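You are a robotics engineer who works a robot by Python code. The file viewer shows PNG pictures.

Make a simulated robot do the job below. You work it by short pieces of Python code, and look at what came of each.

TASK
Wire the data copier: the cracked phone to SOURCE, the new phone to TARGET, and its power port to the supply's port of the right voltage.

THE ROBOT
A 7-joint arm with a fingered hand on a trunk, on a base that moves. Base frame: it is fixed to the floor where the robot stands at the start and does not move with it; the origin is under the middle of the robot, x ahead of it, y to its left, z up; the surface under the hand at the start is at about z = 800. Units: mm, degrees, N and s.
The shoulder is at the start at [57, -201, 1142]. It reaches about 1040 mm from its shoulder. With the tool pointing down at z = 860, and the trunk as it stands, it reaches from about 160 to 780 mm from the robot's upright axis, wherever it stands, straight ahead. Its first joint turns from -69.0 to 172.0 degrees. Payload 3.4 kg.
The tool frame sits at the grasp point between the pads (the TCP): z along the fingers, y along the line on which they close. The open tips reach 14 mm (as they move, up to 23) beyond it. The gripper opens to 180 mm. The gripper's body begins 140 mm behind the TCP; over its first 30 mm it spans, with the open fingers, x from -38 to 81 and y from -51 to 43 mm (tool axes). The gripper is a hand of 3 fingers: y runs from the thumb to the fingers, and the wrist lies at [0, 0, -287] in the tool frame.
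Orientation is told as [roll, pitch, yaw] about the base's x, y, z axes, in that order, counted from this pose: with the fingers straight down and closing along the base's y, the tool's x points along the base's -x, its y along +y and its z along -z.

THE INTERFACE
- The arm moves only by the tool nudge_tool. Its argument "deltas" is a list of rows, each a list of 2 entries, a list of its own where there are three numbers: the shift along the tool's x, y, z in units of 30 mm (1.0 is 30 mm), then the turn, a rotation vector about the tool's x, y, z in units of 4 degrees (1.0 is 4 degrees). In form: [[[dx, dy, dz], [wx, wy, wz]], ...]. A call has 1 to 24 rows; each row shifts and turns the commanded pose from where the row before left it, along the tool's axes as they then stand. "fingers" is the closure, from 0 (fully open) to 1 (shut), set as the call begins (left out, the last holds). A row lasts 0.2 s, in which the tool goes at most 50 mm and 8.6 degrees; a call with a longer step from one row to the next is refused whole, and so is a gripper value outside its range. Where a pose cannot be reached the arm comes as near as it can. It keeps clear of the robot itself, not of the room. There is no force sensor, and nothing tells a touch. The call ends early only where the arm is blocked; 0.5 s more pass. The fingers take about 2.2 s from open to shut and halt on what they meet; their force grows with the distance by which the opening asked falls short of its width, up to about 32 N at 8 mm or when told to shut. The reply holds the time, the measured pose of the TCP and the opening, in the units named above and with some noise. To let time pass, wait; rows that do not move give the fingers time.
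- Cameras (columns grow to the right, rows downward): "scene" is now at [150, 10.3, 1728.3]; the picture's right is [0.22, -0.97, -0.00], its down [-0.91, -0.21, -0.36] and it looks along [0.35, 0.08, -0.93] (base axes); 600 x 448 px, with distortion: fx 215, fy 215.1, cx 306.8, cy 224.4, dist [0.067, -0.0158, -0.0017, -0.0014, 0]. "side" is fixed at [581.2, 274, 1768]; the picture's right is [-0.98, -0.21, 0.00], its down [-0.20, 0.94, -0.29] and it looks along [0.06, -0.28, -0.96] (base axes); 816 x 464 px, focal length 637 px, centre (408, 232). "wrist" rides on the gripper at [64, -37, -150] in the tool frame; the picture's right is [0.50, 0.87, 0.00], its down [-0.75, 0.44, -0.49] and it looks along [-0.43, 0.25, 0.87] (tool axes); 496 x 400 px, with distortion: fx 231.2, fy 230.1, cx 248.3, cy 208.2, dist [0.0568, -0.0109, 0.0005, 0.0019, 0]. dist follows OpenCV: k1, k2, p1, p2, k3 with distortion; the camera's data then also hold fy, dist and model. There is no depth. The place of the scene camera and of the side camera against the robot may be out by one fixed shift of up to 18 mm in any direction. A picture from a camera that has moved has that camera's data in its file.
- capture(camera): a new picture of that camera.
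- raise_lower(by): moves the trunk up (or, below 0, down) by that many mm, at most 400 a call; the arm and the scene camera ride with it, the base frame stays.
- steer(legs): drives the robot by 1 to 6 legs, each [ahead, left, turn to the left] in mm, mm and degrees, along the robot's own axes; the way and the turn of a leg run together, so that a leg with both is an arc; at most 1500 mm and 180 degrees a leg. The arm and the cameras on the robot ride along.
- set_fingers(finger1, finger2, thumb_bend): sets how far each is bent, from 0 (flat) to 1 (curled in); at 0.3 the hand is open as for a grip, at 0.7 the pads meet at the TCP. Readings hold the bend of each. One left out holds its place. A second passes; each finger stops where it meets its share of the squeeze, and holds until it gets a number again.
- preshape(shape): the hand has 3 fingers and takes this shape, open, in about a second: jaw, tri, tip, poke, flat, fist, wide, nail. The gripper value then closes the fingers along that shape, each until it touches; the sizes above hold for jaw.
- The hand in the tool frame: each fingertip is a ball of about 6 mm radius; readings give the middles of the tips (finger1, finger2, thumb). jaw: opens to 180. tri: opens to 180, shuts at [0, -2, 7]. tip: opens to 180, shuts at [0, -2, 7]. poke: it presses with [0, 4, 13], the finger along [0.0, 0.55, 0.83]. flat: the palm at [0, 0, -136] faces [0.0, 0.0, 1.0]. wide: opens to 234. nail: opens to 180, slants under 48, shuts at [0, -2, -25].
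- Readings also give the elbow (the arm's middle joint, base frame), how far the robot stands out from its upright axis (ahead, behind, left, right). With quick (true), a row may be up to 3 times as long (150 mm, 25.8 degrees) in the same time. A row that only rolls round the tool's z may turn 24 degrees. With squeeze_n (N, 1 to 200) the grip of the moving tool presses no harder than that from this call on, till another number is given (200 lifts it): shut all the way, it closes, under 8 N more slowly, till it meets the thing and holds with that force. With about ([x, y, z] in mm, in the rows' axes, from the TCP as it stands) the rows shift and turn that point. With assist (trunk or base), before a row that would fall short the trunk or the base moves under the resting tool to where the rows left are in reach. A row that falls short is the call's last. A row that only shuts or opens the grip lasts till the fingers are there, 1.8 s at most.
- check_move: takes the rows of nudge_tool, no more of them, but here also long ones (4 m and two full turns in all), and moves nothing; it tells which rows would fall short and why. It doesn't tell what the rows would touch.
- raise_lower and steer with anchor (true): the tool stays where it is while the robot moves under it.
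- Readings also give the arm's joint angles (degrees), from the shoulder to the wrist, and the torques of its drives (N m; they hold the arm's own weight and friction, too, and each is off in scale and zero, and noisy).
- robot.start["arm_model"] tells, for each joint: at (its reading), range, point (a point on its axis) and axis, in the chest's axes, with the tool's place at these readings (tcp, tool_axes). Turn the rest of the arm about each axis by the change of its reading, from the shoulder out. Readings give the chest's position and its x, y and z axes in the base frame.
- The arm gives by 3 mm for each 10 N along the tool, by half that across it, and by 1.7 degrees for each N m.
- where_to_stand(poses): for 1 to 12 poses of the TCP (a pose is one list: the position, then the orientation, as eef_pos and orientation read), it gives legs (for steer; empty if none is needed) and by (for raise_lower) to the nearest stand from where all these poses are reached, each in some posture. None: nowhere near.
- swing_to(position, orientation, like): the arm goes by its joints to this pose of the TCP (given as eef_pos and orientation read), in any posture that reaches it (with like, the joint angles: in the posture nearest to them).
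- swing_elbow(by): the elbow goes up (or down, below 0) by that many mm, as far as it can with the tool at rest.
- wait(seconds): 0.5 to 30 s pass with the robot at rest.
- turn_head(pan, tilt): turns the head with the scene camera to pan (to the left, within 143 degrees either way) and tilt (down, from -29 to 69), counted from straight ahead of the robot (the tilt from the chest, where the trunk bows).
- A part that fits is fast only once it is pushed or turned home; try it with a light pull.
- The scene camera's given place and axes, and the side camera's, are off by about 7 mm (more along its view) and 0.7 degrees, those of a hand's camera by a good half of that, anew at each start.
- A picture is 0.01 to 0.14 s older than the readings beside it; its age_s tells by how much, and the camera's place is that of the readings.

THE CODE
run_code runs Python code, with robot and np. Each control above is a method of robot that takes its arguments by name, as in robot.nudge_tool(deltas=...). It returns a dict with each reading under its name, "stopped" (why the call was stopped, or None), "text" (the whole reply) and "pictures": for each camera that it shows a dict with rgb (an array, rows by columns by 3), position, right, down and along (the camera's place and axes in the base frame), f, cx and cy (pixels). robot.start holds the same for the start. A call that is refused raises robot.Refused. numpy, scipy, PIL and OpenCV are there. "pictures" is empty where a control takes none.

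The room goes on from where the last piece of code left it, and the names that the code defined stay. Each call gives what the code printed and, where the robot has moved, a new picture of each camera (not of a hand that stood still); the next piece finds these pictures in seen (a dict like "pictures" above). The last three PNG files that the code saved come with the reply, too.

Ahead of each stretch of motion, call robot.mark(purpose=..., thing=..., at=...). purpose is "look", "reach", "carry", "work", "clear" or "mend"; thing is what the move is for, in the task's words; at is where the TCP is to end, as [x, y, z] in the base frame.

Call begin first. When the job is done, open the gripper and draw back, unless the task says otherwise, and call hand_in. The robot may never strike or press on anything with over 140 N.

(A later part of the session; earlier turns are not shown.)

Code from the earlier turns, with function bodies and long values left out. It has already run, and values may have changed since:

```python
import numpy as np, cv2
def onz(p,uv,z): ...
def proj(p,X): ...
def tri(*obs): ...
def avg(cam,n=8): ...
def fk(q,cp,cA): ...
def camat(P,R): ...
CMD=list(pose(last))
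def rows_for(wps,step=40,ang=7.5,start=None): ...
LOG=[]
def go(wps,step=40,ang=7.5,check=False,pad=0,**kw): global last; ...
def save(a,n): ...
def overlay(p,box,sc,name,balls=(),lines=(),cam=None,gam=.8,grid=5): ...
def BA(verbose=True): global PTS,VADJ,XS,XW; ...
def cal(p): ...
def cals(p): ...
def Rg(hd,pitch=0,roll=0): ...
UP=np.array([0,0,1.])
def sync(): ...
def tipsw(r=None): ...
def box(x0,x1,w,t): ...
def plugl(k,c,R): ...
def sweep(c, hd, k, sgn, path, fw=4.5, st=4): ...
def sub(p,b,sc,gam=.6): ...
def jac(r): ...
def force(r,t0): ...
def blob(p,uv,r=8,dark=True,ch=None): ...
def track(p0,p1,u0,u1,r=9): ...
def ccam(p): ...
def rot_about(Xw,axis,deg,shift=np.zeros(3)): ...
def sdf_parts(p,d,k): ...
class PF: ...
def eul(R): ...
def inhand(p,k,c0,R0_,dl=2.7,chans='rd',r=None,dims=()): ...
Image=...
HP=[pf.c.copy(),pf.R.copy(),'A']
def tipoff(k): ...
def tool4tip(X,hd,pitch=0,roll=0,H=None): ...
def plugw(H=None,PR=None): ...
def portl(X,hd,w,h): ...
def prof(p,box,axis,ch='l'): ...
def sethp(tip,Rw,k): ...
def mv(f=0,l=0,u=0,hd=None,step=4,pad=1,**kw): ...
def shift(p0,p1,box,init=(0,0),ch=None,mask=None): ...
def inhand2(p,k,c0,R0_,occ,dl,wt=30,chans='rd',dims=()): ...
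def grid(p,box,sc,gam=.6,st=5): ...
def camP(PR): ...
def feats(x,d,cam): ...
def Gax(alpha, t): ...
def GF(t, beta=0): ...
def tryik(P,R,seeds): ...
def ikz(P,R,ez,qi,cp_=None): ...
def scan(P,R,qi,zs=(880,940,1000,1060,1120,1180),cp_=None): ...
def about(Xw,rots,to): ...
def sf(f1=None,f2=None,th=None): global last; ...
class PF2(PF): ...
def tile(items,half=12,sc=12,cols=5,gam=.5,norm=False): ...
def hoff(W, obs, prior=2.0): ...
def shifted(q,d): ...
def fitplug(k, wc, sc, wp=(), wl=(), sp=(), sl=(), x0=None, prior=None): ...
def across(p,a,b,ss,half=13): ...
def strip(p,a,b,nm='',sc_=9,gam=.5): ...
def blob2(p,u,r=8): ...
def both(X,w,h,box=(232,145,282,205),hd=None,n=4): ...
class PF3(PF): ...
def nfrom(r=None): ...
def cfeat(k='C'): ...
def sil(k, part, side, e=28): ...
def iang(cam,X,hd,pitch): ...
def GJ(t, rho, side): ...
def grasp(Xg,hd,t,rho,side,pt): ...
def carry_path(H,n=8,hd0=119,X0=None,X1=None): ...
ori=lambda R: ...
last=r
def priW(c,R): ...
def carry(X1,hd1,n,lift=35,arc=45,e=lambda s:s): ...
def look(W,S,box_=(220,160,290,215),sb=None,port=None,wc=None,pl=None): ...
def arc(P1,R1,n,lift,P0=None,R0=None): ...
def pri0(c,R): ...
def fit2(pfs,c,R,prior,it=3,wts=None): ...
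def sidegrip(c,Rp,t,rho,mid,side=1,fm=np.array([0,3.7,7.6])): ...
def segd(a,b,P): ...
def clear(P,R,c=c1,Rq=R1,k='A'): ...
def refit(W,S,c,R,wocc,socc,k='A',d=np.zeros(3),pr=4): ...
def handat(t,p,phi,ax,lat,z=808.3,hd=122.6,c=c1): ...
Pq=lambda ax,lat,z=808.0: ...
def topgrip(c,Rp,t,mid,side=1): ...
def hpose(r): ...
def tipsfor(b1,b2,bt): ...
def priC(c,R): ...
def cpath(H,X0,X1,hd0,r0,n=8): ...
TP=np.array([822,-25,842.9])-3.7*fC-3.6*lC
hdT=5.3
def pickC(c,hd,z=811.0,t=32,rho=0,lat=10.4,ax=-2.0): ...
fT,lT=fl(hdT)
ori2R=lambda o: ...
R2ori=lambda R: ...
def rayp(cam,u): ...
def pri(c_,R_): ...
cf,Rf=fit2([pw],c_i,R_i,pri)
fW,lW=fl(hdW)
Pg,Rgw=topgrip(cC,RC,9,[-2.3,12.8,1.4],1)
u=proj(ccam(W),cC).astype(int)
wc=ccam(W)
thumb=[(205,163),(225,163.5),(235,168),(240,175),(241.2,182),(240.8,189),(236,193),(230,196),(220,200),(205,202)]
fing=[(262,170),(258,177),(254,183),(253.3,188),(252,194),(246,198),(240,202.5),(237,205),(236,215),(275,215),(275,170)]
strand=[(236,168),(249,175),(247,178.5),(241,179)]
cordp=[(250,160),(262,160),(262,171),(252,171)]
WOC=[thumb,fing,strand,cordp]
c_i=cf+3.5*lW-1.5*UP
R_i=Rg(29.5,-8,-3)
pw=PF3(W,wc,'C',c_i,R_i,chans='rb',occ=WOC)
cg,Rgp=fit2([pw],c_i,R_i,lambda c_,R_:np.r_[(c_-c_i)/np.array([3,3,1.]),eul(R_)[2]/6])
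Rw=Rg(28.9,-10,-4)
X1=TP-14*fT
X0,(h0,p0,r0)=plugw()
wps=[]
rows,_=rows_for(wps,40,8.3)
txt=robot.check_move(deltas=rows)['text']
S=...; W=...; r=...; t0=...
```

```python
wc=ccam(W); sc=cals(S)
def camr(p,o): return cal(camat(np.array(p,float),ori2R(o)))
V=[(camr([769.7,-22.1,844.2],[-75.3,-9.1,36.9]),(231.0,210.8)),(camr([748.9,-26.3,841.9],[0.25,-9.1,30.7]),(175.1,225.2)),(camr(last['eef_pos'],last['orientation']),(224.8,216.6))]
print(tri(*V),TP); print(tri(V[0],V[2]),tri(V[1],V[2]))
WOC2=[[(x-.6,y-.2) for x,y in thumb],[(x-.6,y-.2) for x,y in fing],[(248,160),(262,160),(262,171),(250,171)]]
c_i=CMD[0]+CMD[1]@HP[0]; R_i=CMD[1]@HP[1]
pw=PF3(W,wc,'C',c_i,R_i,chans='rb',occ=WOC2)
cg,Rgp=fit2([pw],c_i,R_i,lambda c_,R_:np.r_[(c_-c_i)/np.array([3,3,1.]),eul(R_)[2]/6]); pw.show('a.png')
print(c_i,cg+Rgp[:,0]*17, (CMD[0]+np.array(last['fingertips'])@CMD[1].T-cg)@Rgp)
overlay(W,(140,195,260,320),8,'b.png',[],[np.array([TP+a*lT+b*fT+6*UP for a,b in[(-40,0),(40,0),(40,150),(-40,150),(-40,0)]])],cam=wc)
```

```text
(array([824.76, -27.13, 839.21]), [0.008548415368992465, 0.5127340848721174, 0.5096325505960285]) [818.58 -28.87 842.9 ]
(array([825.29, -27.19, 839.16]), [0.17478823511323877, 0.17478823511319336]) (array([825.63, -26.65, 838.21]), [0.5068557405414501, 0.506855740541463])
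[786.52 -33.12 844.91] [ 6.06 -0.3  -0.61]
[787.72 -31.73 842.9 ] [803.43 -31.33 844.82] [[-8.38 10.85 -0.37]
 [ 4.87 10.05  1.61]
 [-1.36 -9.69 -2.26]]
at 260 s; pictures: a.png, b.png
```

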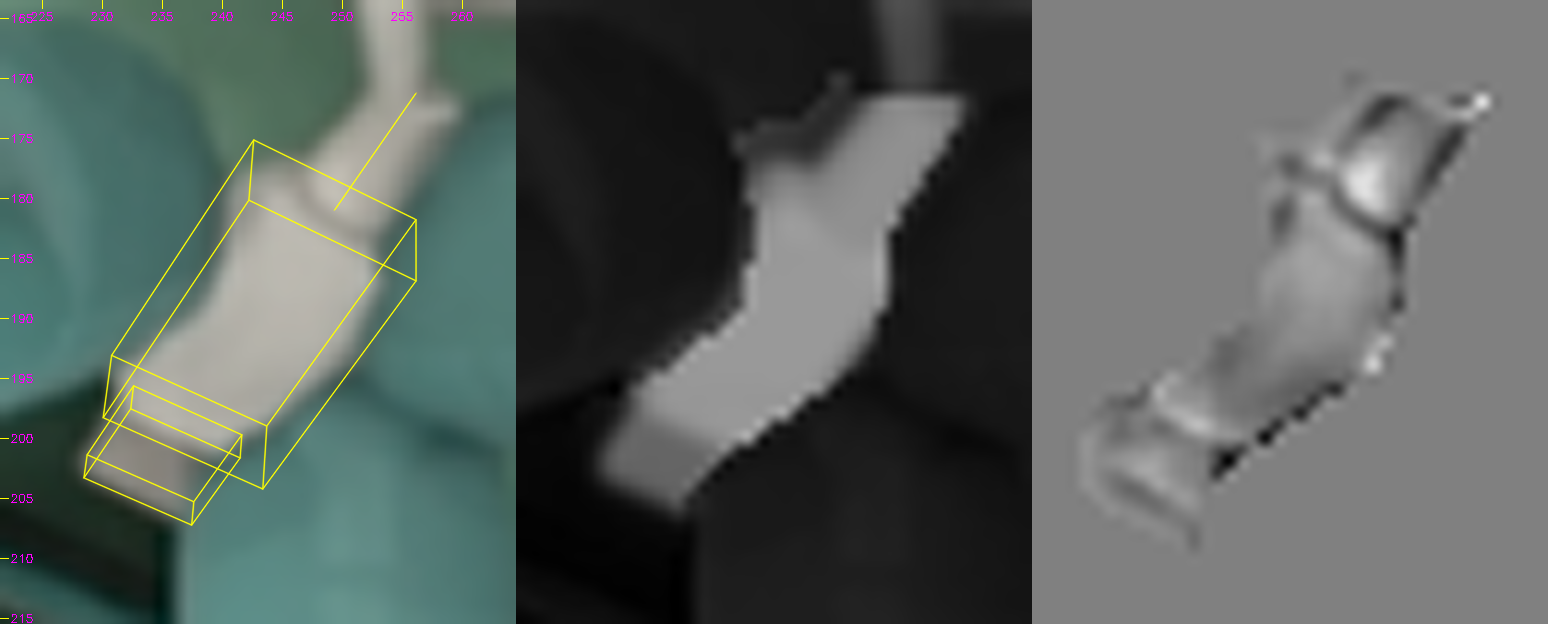

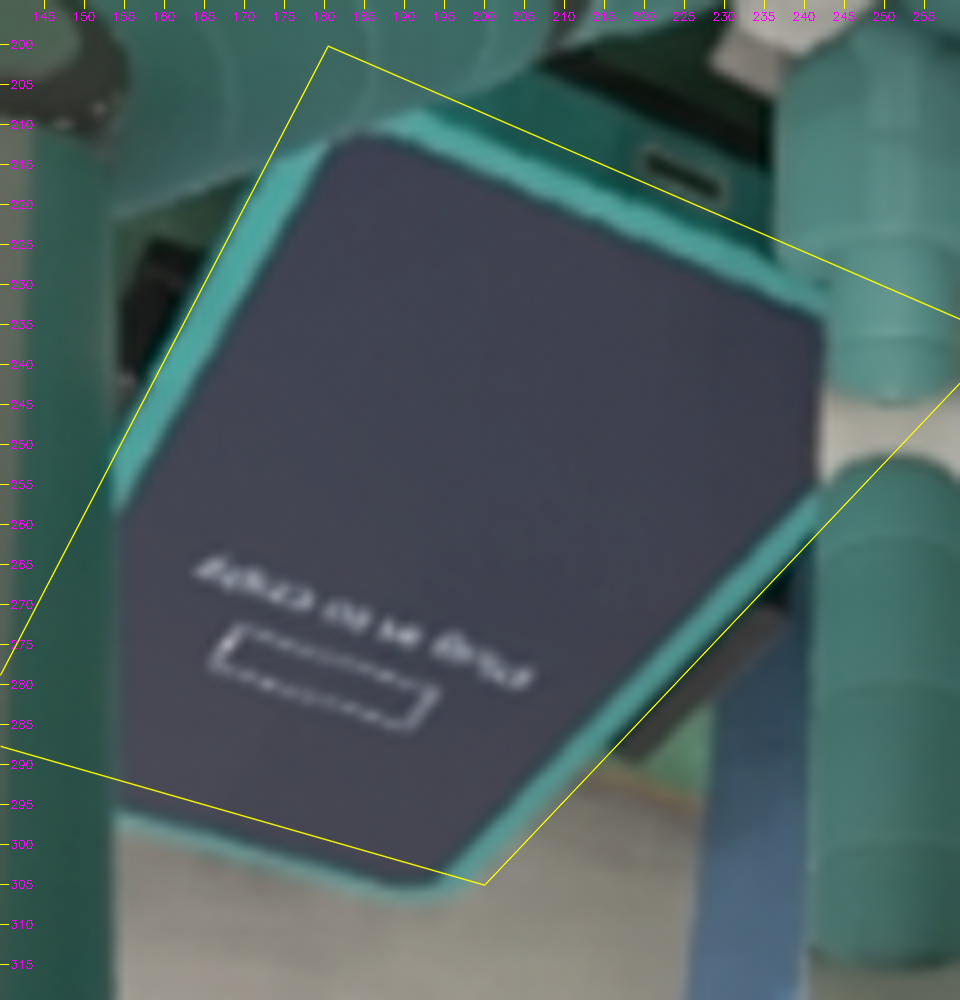

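```python
save(grid(W,(295,240,335,275),16,.8),'a.png')
uP=blob2(W,(315,258)) if True else None
print(uP)
for i in (0,2): print(proj(V[i][0],np.array(PTS['P'])),proj(V[i][0],TP))
print(PTS)
```

```text
[314.25 256.59]
[224.38 329.53] [229.86 206.66]
[315.37 255.21] [226.73 213.96]
{'tabR': array([787.92, 122.52, 805.53]), 'tabL': array([785.99, 145.31, 805.65]), 'tabLb': array([807.12, 147.42, 805.23]), 'tabRb': array([808.87, 123.96, 805.85]), 'M': array([808.25, 135.67, 841.59]), 'L': array([803.54, 197.3 , 841.26]), 'P': array([812.81,  73.87, 841.82]), 'Y': array([793.23, 298.31, 842.9 ]), 'rS': array([645.93,  99.47, 811.19]), 'rL': array([606.8 ,  91.57, 815.01]), 'b1': array([569.18, 167.78, 807.9 ]), 'b2': array([530.52, 157.91, 807.94]), 'wS': array([530.83,  -4.9 , 809.77]), 'wL': array([495.8 , -22.85, 814.18]), 'sA': array([609.44, 181.87, 801.64]), 'sB': array([567.47,  74.89, 800.68]), 'sC': array([553.84,  75.13, 800.7 ]), 'sD': array([584.46,  22.44, 800.65]), 'T': array([822., -25., 842.])}
at 260 s; pictures: a.png
```

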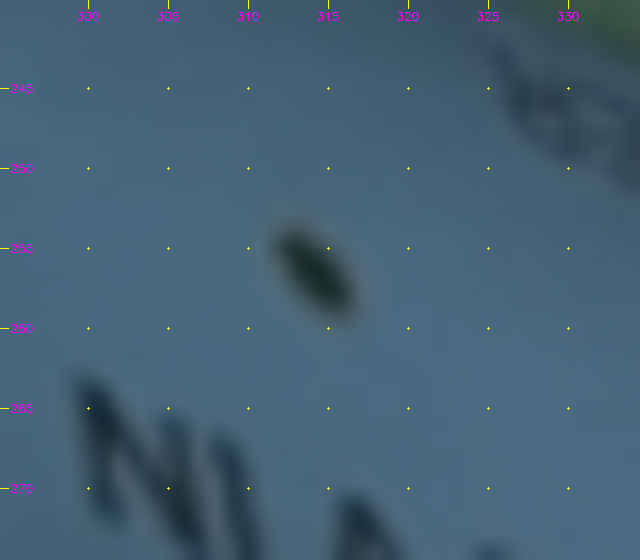

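```python
Rw=Rg(5.9,0,-.5); tipc=onz(wc,proj(wc,cg+Rgp[:,0]*17),844.2); sethp(tipc,Rw,'C')
TPh=onz(wc,(224.8,216.6),842.2); print(tipc,TPh,(TPh-tipc)@fT,(TPh-tipc)@lT)
robot.mark(purpose='work',thing='white cable, USB-C plug into the new phone',at=[float(v) for v in tool4tip(TPh+6*fT,hdT)[0]])
r=go([tool4tip(TPh-8*fT,hdT)+(11,),tool4tip(TPh-2*fT,hdT)+(4,)],pad=1); print(force(r,t0))
W=avg('wrist',6); S=avg('side',4)
look(W,S,(218,185,253,220),port=(TPh,hdT,9.3,3.5))
```

```text
[803.88 -31.09 844.2 ] [821.62 -28.39 842.2 ] 17.911414254772197 1.045543698695085
t 260.7 pos [798.7, -26.9, 852.4] ori [4.3, -10.4, 4.6] w 6.3 stop None
 tips [[6.6, 4.9, 7.9], [-6.8, 4.3, 8.4], [-0.3, -15.7, 9.5]] q [96.5, 46.2, -89.6, 68.4, -89.8, 78.4, 107.0] tq [22.61, -0.84, 11.69, -0.61, 0.77, -0.12, -0.31] cmd [798.4 -25.5 851.1] [  4.5 -10.5   4.5]
(array([ 0.2,  0.3, -1. ]), array([ 1. , -0.8, -0.6, -0.4,  0. ,  0. , -0.1]))
at 261 s; pictures: scene, wrist, side, a.png, c.png
```

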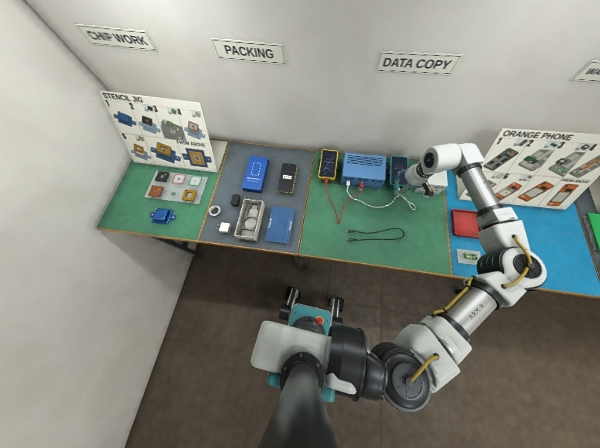

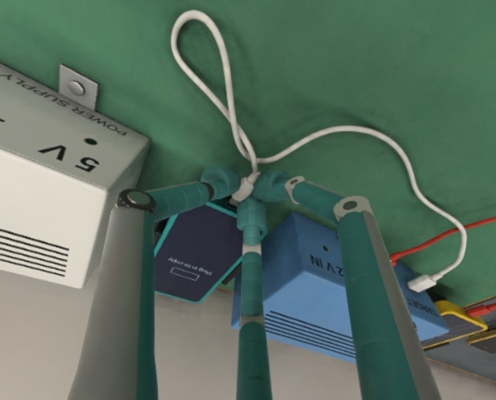

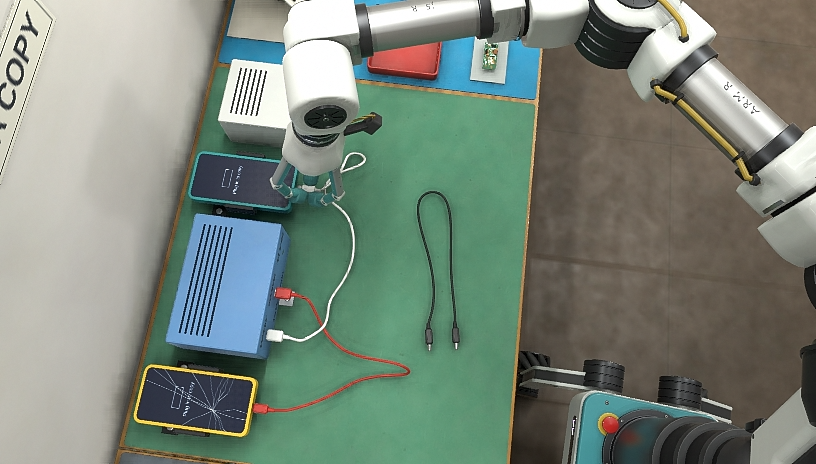

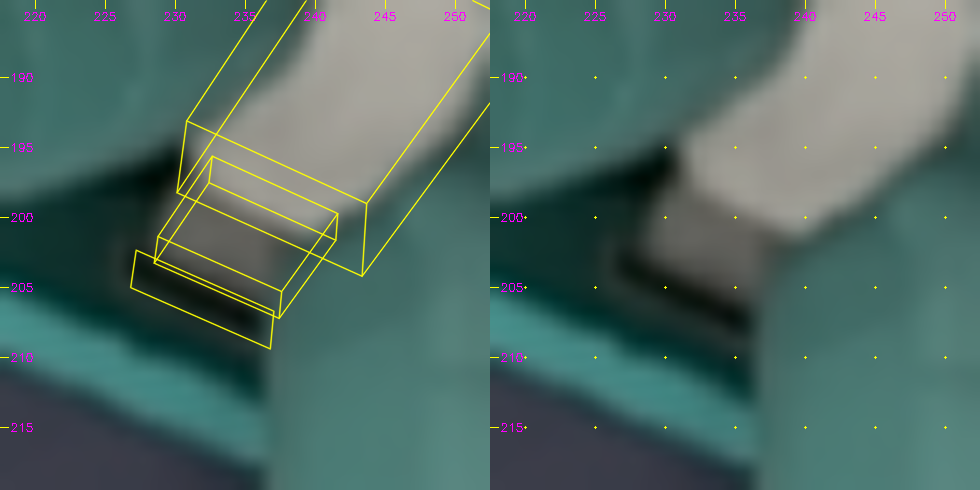

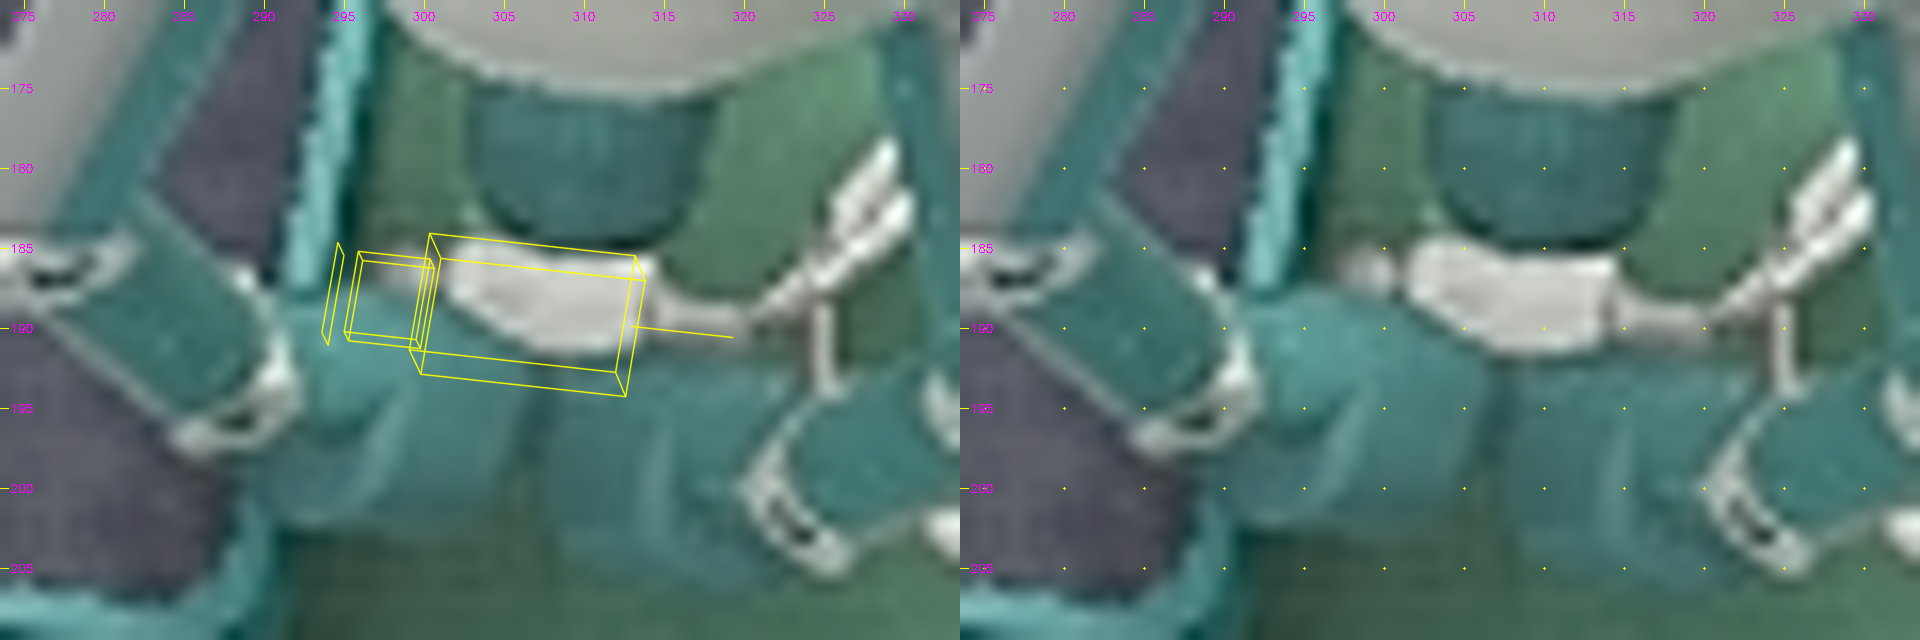

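```python
t0=np.array(last['joint torques'])
r=mv(f=3.2,u=-.5,l=-.1,hd=hdT,step=2); print(force(r,t0))
W=avg('wrist',6); S=avg('side',4)
look(W,S,(218,185,253,220),port=(TPh,hdT,9.3,3.5),sb=(280,175,325,205))
```

```text
t 262.1 pos [801.0, -26.7, 851.8] ori [4.2, -10.4, 4.6] w 6.3 stop None
 tips [[6.6, 4.9, 7.9], [-6.8, 4.3, 8.4], [-0.3, -15.7, 9.5]] q [96.4, 45.8, -89.6, 67.6, -89.8, 78.4, 106.6] tq [23.58, -1.17, 11.97, -0.92, 0.75, -0.49, -0.32] cmd [801.6 -25.3 850.6] [  4.5 -10.5   4.5]
(array([-1.2, -0.2, -0.5]), array([ 0.3, -0.1, -0.2, -0.2,  0. ,  0. , -0. ]))
at 262 s; pictures: scene, wrist, side, a.png, c.png
```

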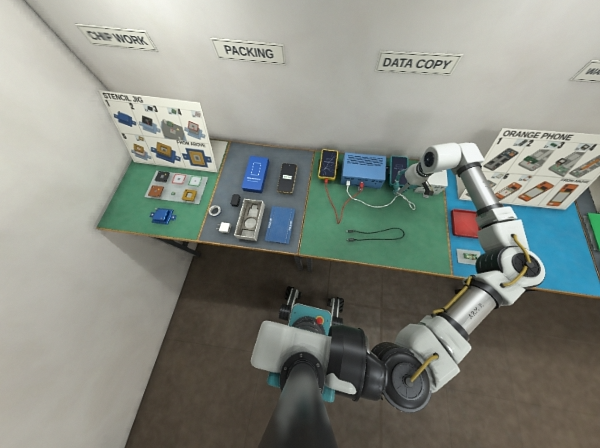

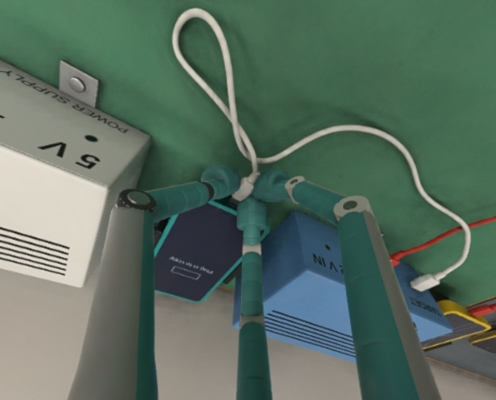

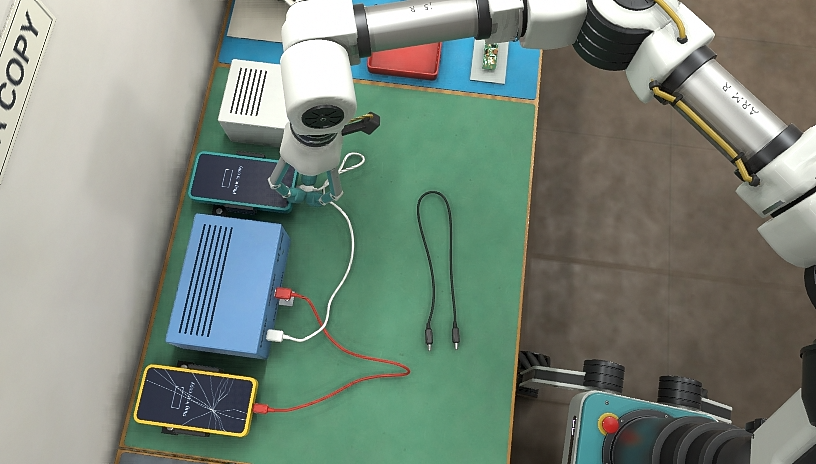

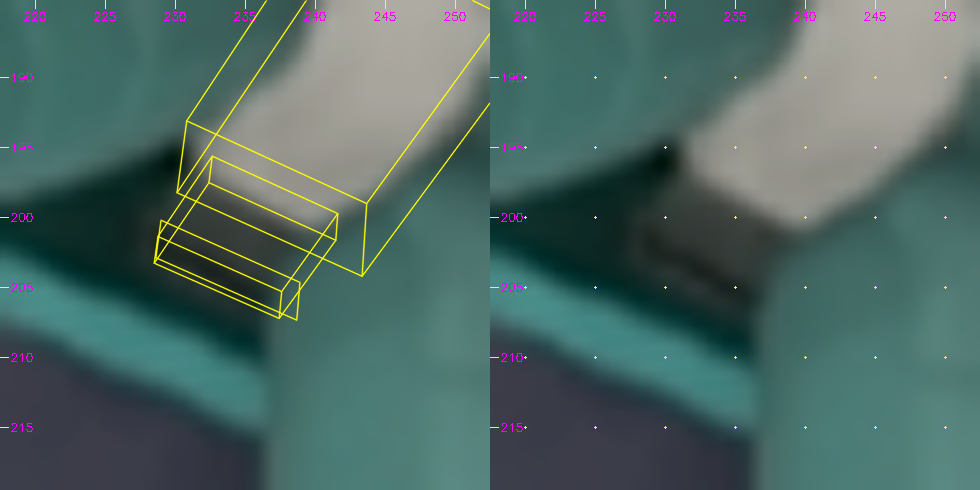

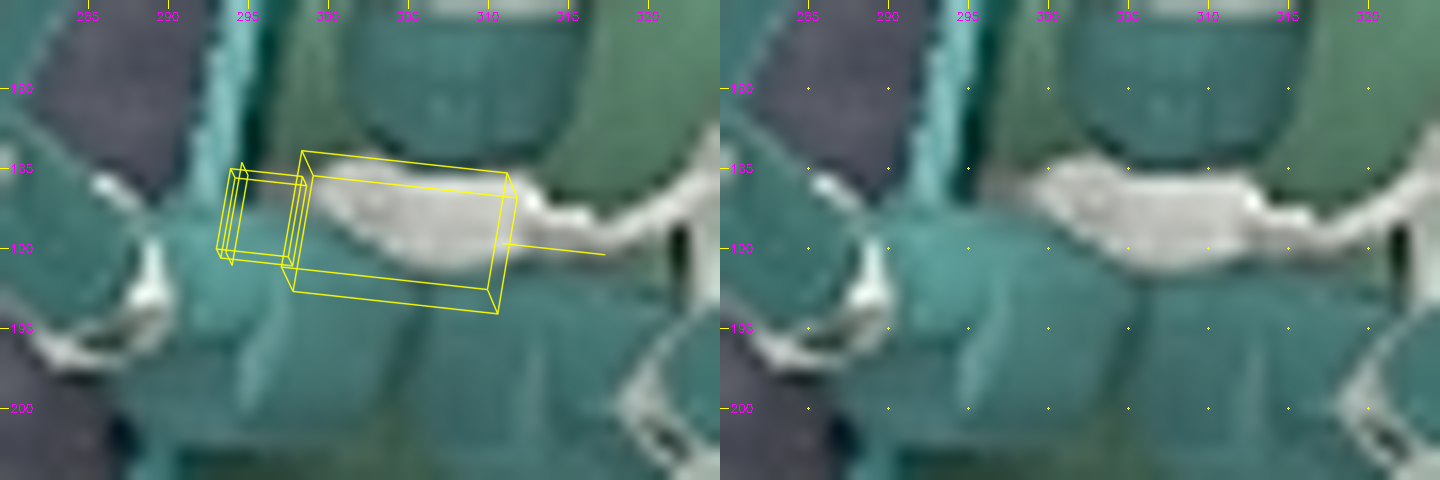

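```python
r=mv(f=5,hd=hdT,step=2.5); print(force(r,t0))
W=avg('wrist',6); S=avg('side',4)
look(W,S,(218,185,253,220),port=(TPh,hdT,9.3,3.5),sb=(280,175,325,205))
save(np.hstack([np.array(Image.open('a.png')),grid(W,(218,185,253,220),14,.4)]),'a.png')
```

```text
t 263.4 pos [805.4, -25.3, 853.6] ori [4.2, -10.3, 4.6] w 6.2 stop None
 tips [[5.4, 4.9, 5.6], [-5.9, 4.5, 7.3], [-0.3, -16.3, 7.0]] q [96.5, 45.0, -89.5, 66.1, -89.6, 78.6, 106.0] tq [24.0, -1.2, 12.24, -0.92, 0.42, -1.47, -0.25] cmd [806.6 -24.9 850.6] [  4.5 -10.5   4.5]
(array([-4.9, -0.7,  0.6]), array([ 0.4,  0.5, -0.3,  0.3, -0. , -0. ,  0.1]))
at 263 s; pictures: scene, wrist, side, c.png, a.png
```

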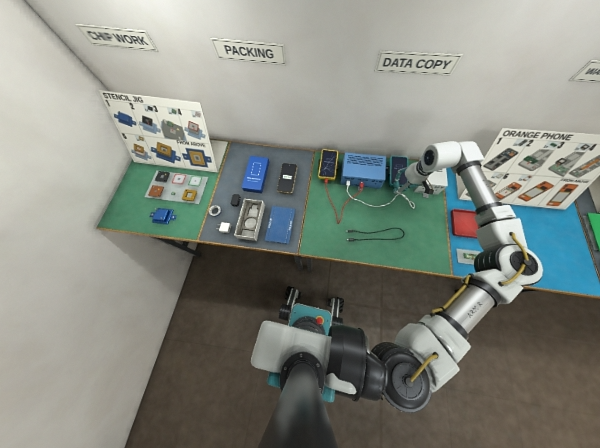

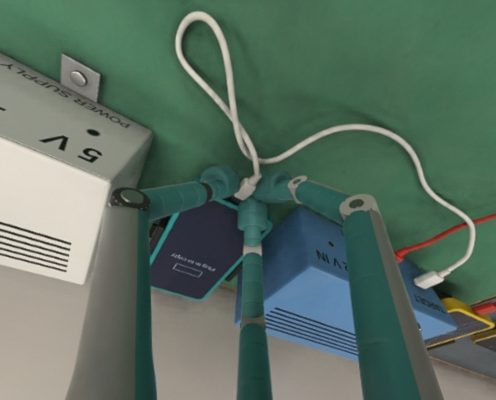

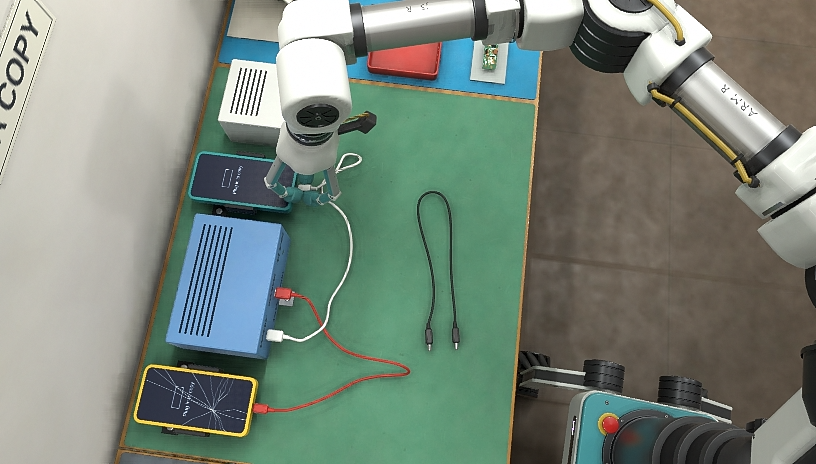

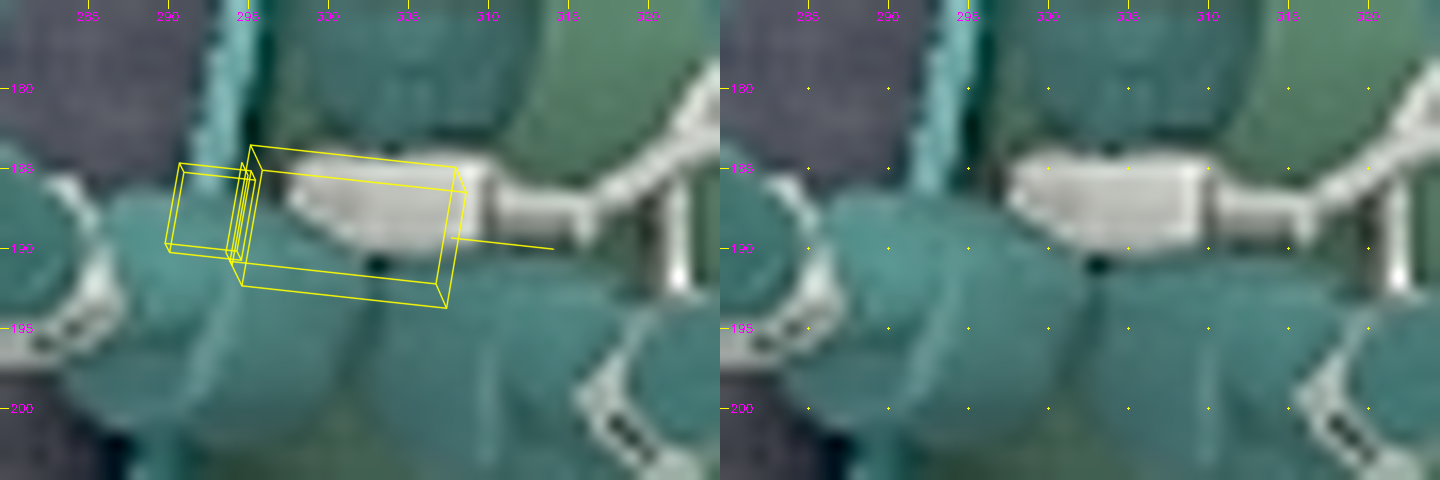

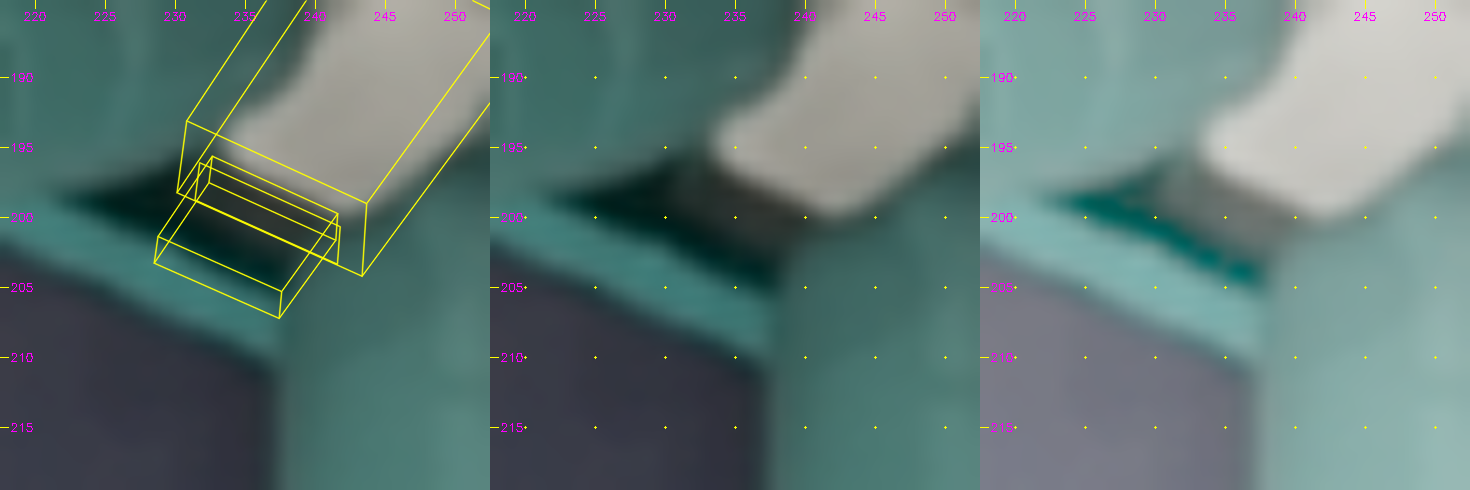

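```python
W=avg('wrist',10); S=avg('side',10)
save(grid(W,(215,160,270,215),16,.6),'a.png'); save(grid(S,(285,175,325,200),24,.8),'c.png')
print(tipsw().round(1))
for r_0 in LOG[-4:]:
    p_,R__,_=fk(np.array(r_0['joint angles']),r_0['chest position'],r_0['chest axes']); print(p_.round(1),R2ori(R__).round(1),r_0['eef_pos'],r_0['fingertips'],r_0['chest position'])
```

```text
[[800.6 -20.4 847.5]
 [812.  -19.7 847.8]
 [808.4 -40.9 845.6]]
[778.7 -25.9 857.4] [  4.  -10.9   5.3] [783.4, -28.3, 853.6] [[6.6, 4.9, 7.9], [-6.8, 4.3, 8.4], [-0.3, -15.7, 9.5]] [121.8, 239.9, 1143.1]
[794.2 -23.  855.3] [  4.1 -10.7   4.7] [798.7, -26.9, 852.4] [[6.6, 4.9, 7.9], [-6.8, 4.3, 8.4], [-0.3, -15.7, 9.5]] [122.0, 240.0, 1143.1]
[796.6 -23.6 854.2] [  4.  -10.7   4.7] [801.0, -26.7, 851.8] [[6.6, 4.9, 7.9], [-6.8, 4.3, 8.4], [-0.3, -15.7, 9.5]] [121.8, 239.9, 1143.1]
[801.4 -22.5 856.5] [  4.1 -10.7   4.6] [805.4, -25.3, 853.6] [[5.4, 4.9, 5.6], [-5.9, 4.5, 7.3], [-0.3, -16.3, 7.0]] [121.1, 240.6, 1143.1]
at 263 s; pictures: a.png, c.png
```

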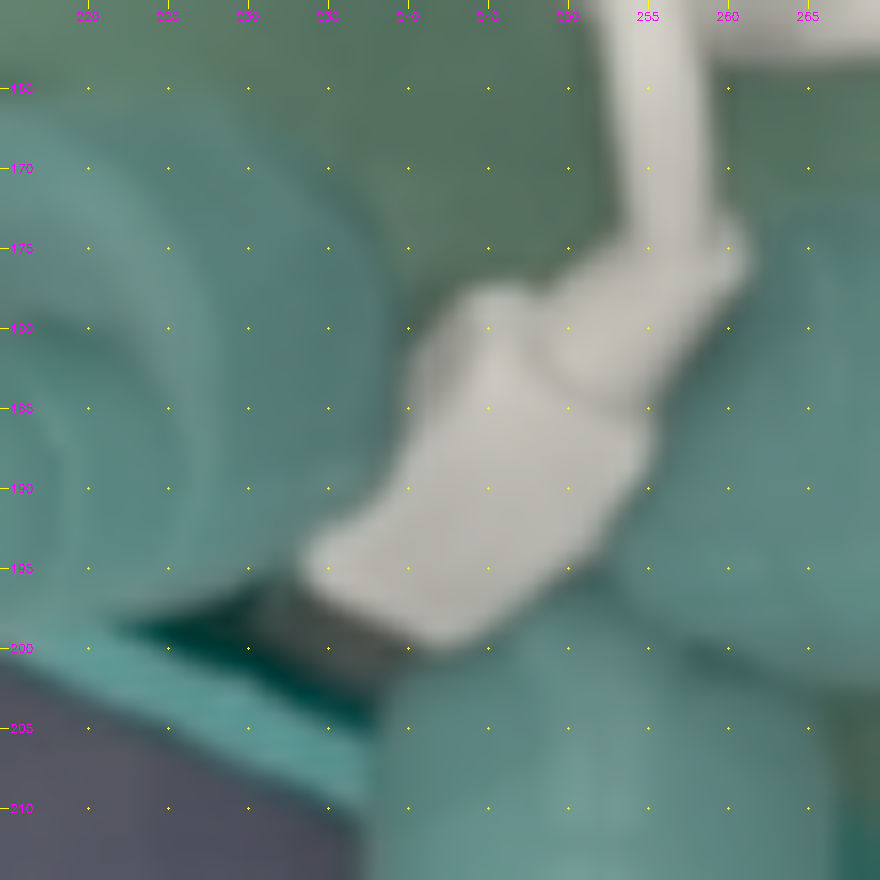

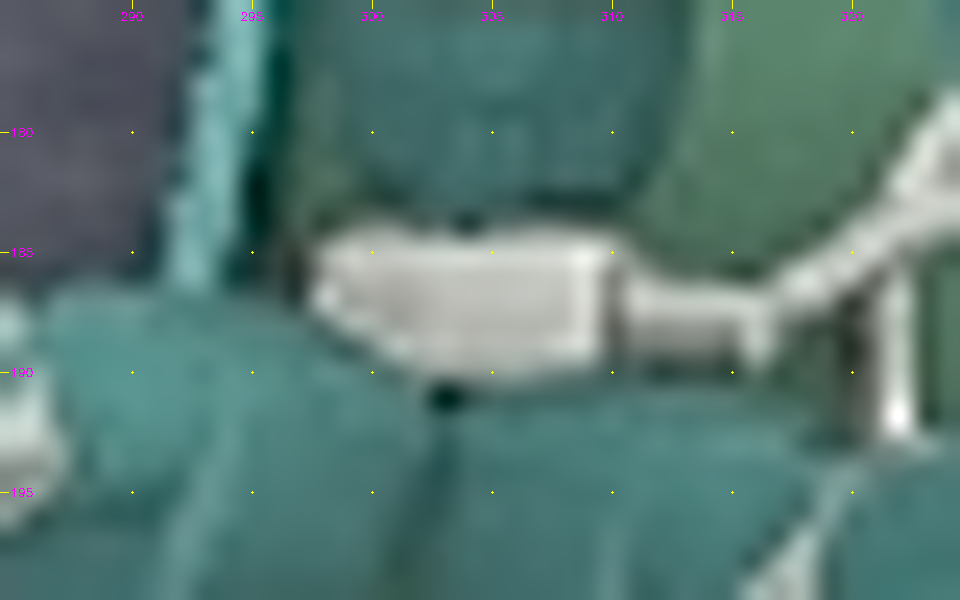

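```python
wc=ccam(W); sc=cals(S)
dh=np.array([-1.0,-.2,2.8])
th2=[(205,163),(228,165),(235,170),(239,176),(240,182),(239,189),(234,192),(231,195.5),(220,199),(205,202)]
fg2=[(263,170),(262,177),(256.5,184),(255.5,189),(252.5,194),(247,198.5),(241,201.5),(238,204),(236,215),(275,215),(275,170)]
ph2=[(218,197),(228,199),(238,203.5),(238,215),(218,215)]
cd2=[(250,160),(262,160),(260,174),(253,174)]
c_i=CMD[0]+CMD[1]@HP[0]+np.array([-2.5,0,4]); R_i=Rg(5.5,-8,0)
pw=PF3(W,shifted(wc,dh),'C',c_i,R_i,chans='rb',occ=[th2,fg2,ph2,cd2])
cg,Rgp=fit2([pw],c_i,R_i,lambda c_,R_:np.r_[(c_-c_i)[:2]/3,((c_+17*R_[:,0])[2]-842.2)/.7,eul(R_)[2]/8]); pw.show('a.png')
tp_=cg+17*Rgp[:,0]; print(tp_,(tp_-TPh)@fT,(tp_-TPh)@lT,(CMD[0]+dh+np.array(last['fingertips'])@CMD[1].T-cg)@Rgp)
overlay(S,(285,175,325,200),24,'c.png',[],plugl('C',cg,Rgp)+portl(TPh,hdT,9.3,3.5),cam=sc)
```

```text
[807.41 -29.85 846.44] [  5.13 -14.21   0.12]
[823.82 -28.38 842.26] 2.1934583118884308 -0.18945725055333126 [[ -5.74  10.31  -0.55]
 [  5.24   9.91   2.61]
 [  0.48 -10.79  -0.95]]
at 263 s; pictures: a.png, c.png
```

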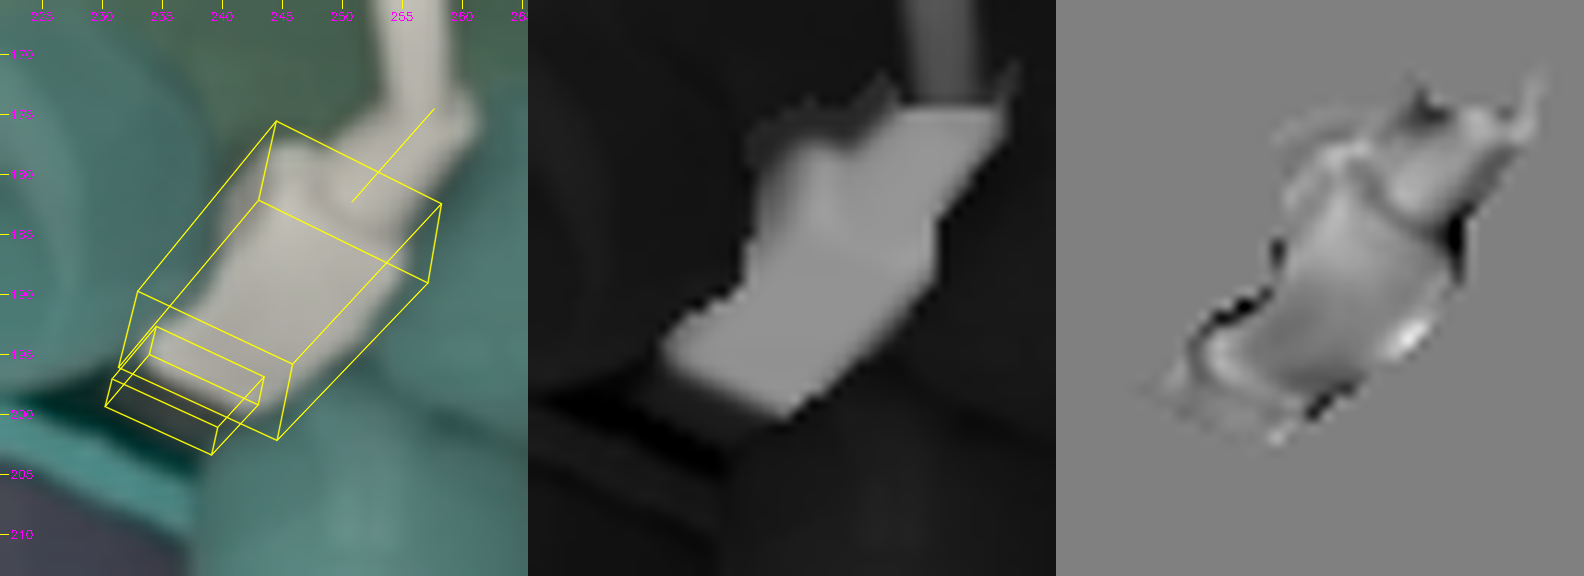

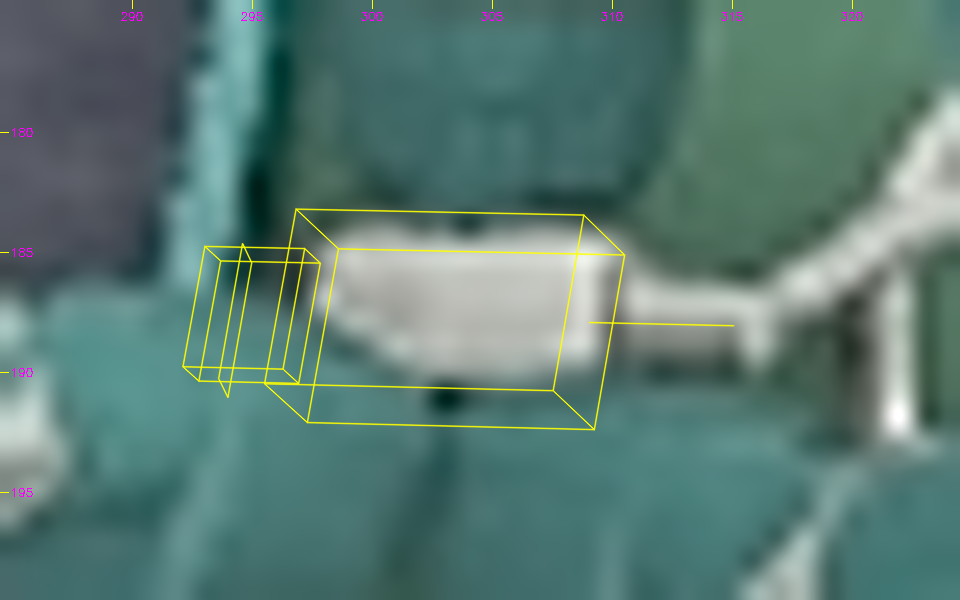

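```python
G_=CMD[0]+CMD[1]@np.array([0,-5.5,8.5])
wps=[rot_about(G_,lT,-a,-UP*1.0*a/15) for a in (5,10,15)]
r=go(wps,pad=1); print(force(r,t0),tipsw().round(1))
W=avg('wrist',8); S=avg('side',6)
save(grid(W,(215,160,270,215),16,.6),'a.png'); save(grid(S,(285,175,325,200),24,.8),'c.png')
```

```text
t 264.6 pos [804.7, -26.8, 851.9] ori [4.8, -25.5, 4.2] w 6.2 stop None
 tips [[7.7, 5.1, 8.3], [-8.0, 0.0, 6.8], [-0.9, -14.8, 7.7]] q [94.1, 55.0, -88.3, 83.5, -98.4, 63.8, 114.8] tq [19.46, -1.55, 12.9, 0.56, 0.79, -1.18, -0.25] cmd [804.4 -25.1 848.9] [  4.7 -25.5   4.4]
(array([-4. , -3. ,  2.4]), array([-2.7,  1.6,  1.1,  0.8, -0.1, -0.1,  0.1])) [[800.7 -21.3 841.5]
 [814.8 -25.5 849.2]
 [810.4 -40.5 844.2]]
at 265 s; pictures: scene, wrist, side, a.png, c.png
```

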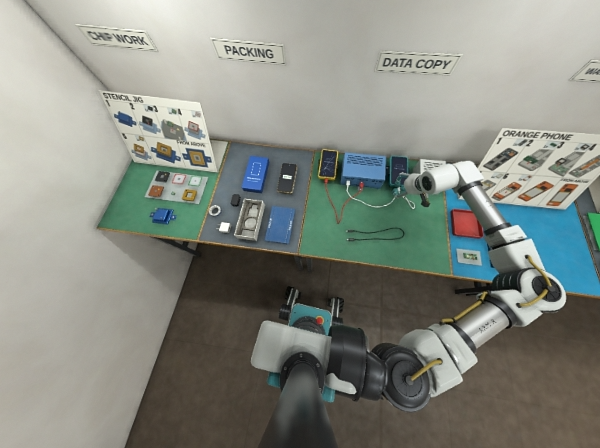

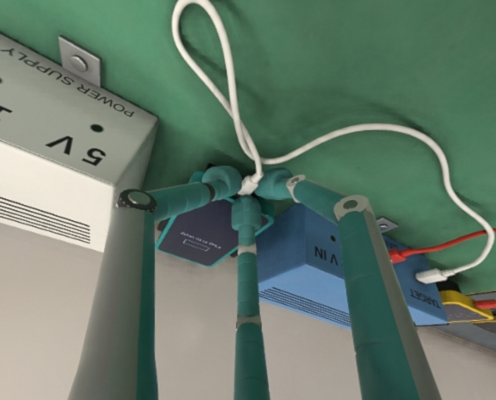

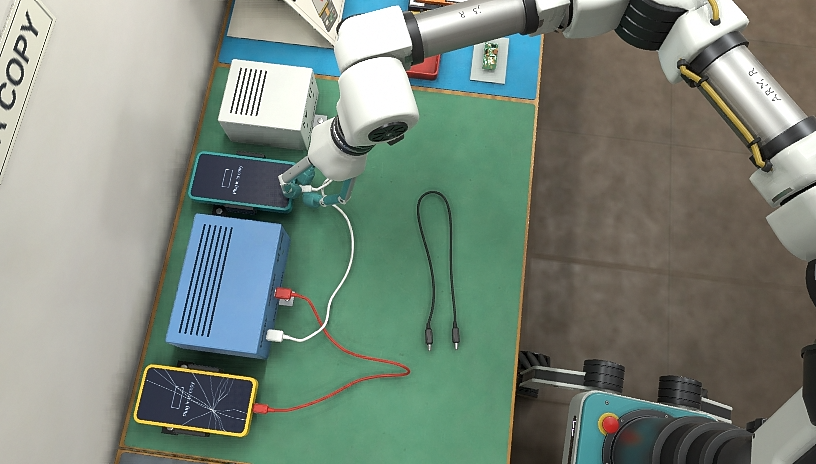

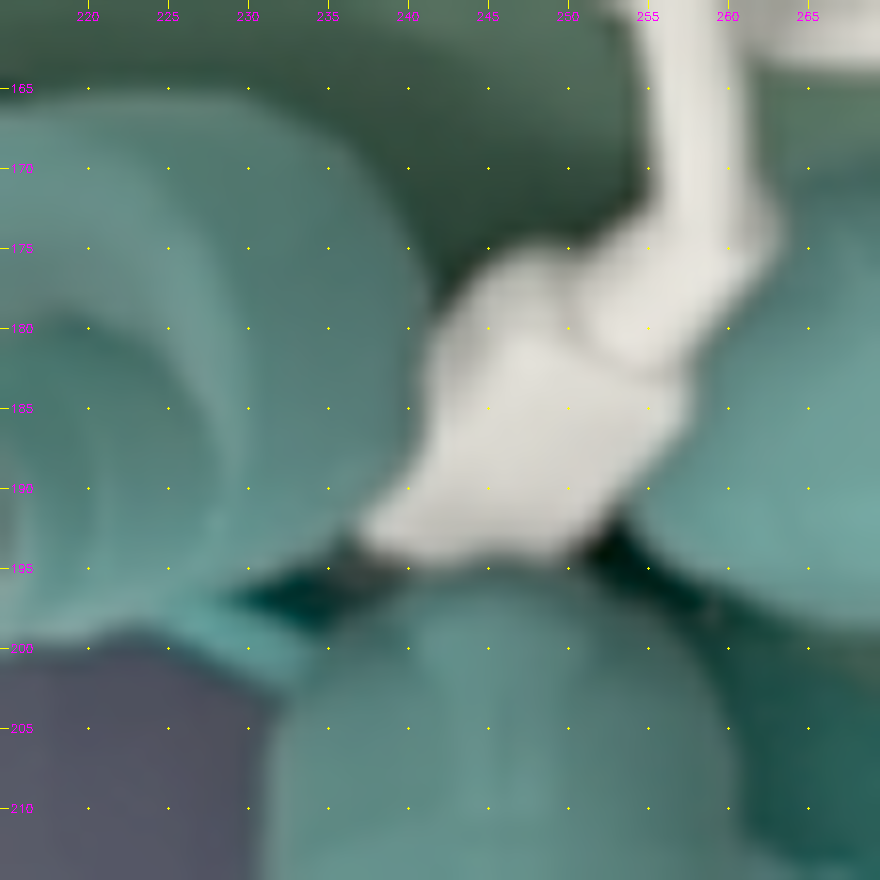

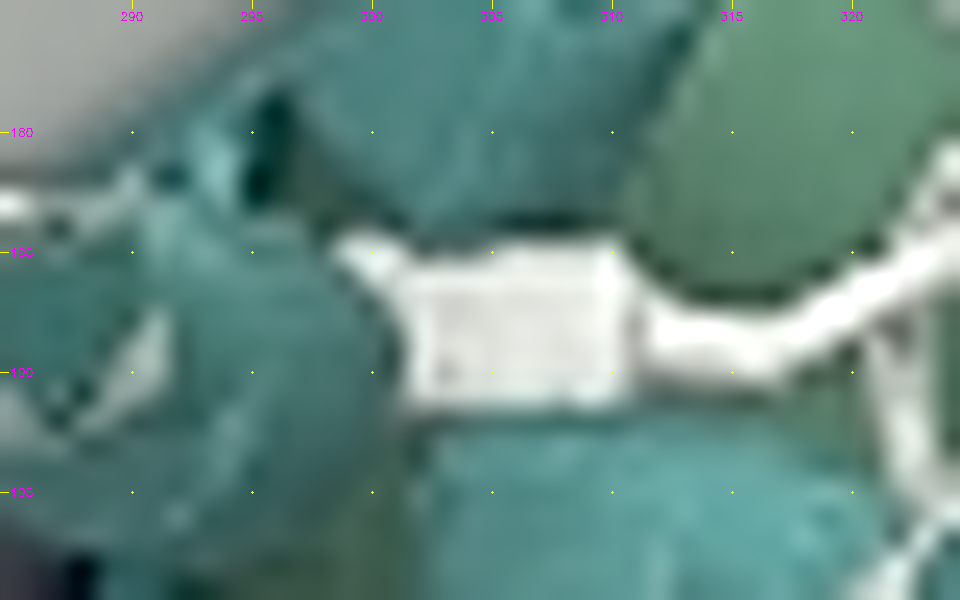

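```python
wc=ccam(W); sc=cals(S)
def fkp(r):
    return fk(np.array(r['joint angles']),r['chest position'],r['chest axes'])[0]
print(fkp(last)+np.array([4.6,-3.1,-3.0])-CMD[0], np.array(last['eef_pos'])-CMD[0])
save(grid(W,(150,180,350,290),7,.7,st=10),'b.png')
uP=blob2(W,(333,239)); print(uP, proj(wc,np.array(PTS['P'])))
dh=np.array([0,-1.2,2.8])
th2=[(205,163),(230,164),(238,170),(241.5,177),(241.5,187),(238,192),(234,195),(220,200),(205,202)]
fg2=[(265,170),(264,176),(258.5,182),(257.5,187),(254,191),(254,194),(246,194),(240,196),(235,200),(232,215),(275,215),(275,170)]
ph2=[(218,196),(232,195),(236,198),(238,215),(218,215)]
cd2=[(250,160),(264,160),(262,172),(255,172)]
c_i=np.array([806.5,-30,844.5]); R_i=Rg(5.5,-8,0)
pw=PF3(W,shifted(wc,dh),'C',c_i,R_i,chans='rb',occ=[th2,fg2,ph2,cd2])
cg,Rgp=fit2([pw],c_i,R_i,lambda c_,R_:np.r_[(c_-c_i)[:2]/3,((c_+17*R_[:,0])[2]-842.2)/.7,eul(R_)[2]/8]); pw.show('a.png')
tp_=cg+17*Rgp[:,0]; print(tp_,(tp_-TPh)@fT,(tp_-TPh)@lT,(CMD[0]+dh+np.array(last['fingertips'])@CMD[1].T-cg)@Rgp)
overlay(S,(285,175,325,200),24,'c.png',[],plugl('C',cg,Rgp)+portl(TPh,hdT,9.3,3.5),cam=sc)
```

```text
[ 1.75 -2.8   5.83] [ 0.32 -1.73  2.97]
[332.56 238.09] [331.82 241.2 ]
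[805.2  -30.56 843.73] [ 7.17 -8.48 -7.34]
[821.88 -28.46 841.22] 0.25799761256162995 -0.08995143527226604 [[ -3.18  10.57  -1.56]
 [  8.97   3.53   7.24]
 [  3.57 -10.    -0.37]]
at 265 s; pictures: b.png, a.png, c.png
```

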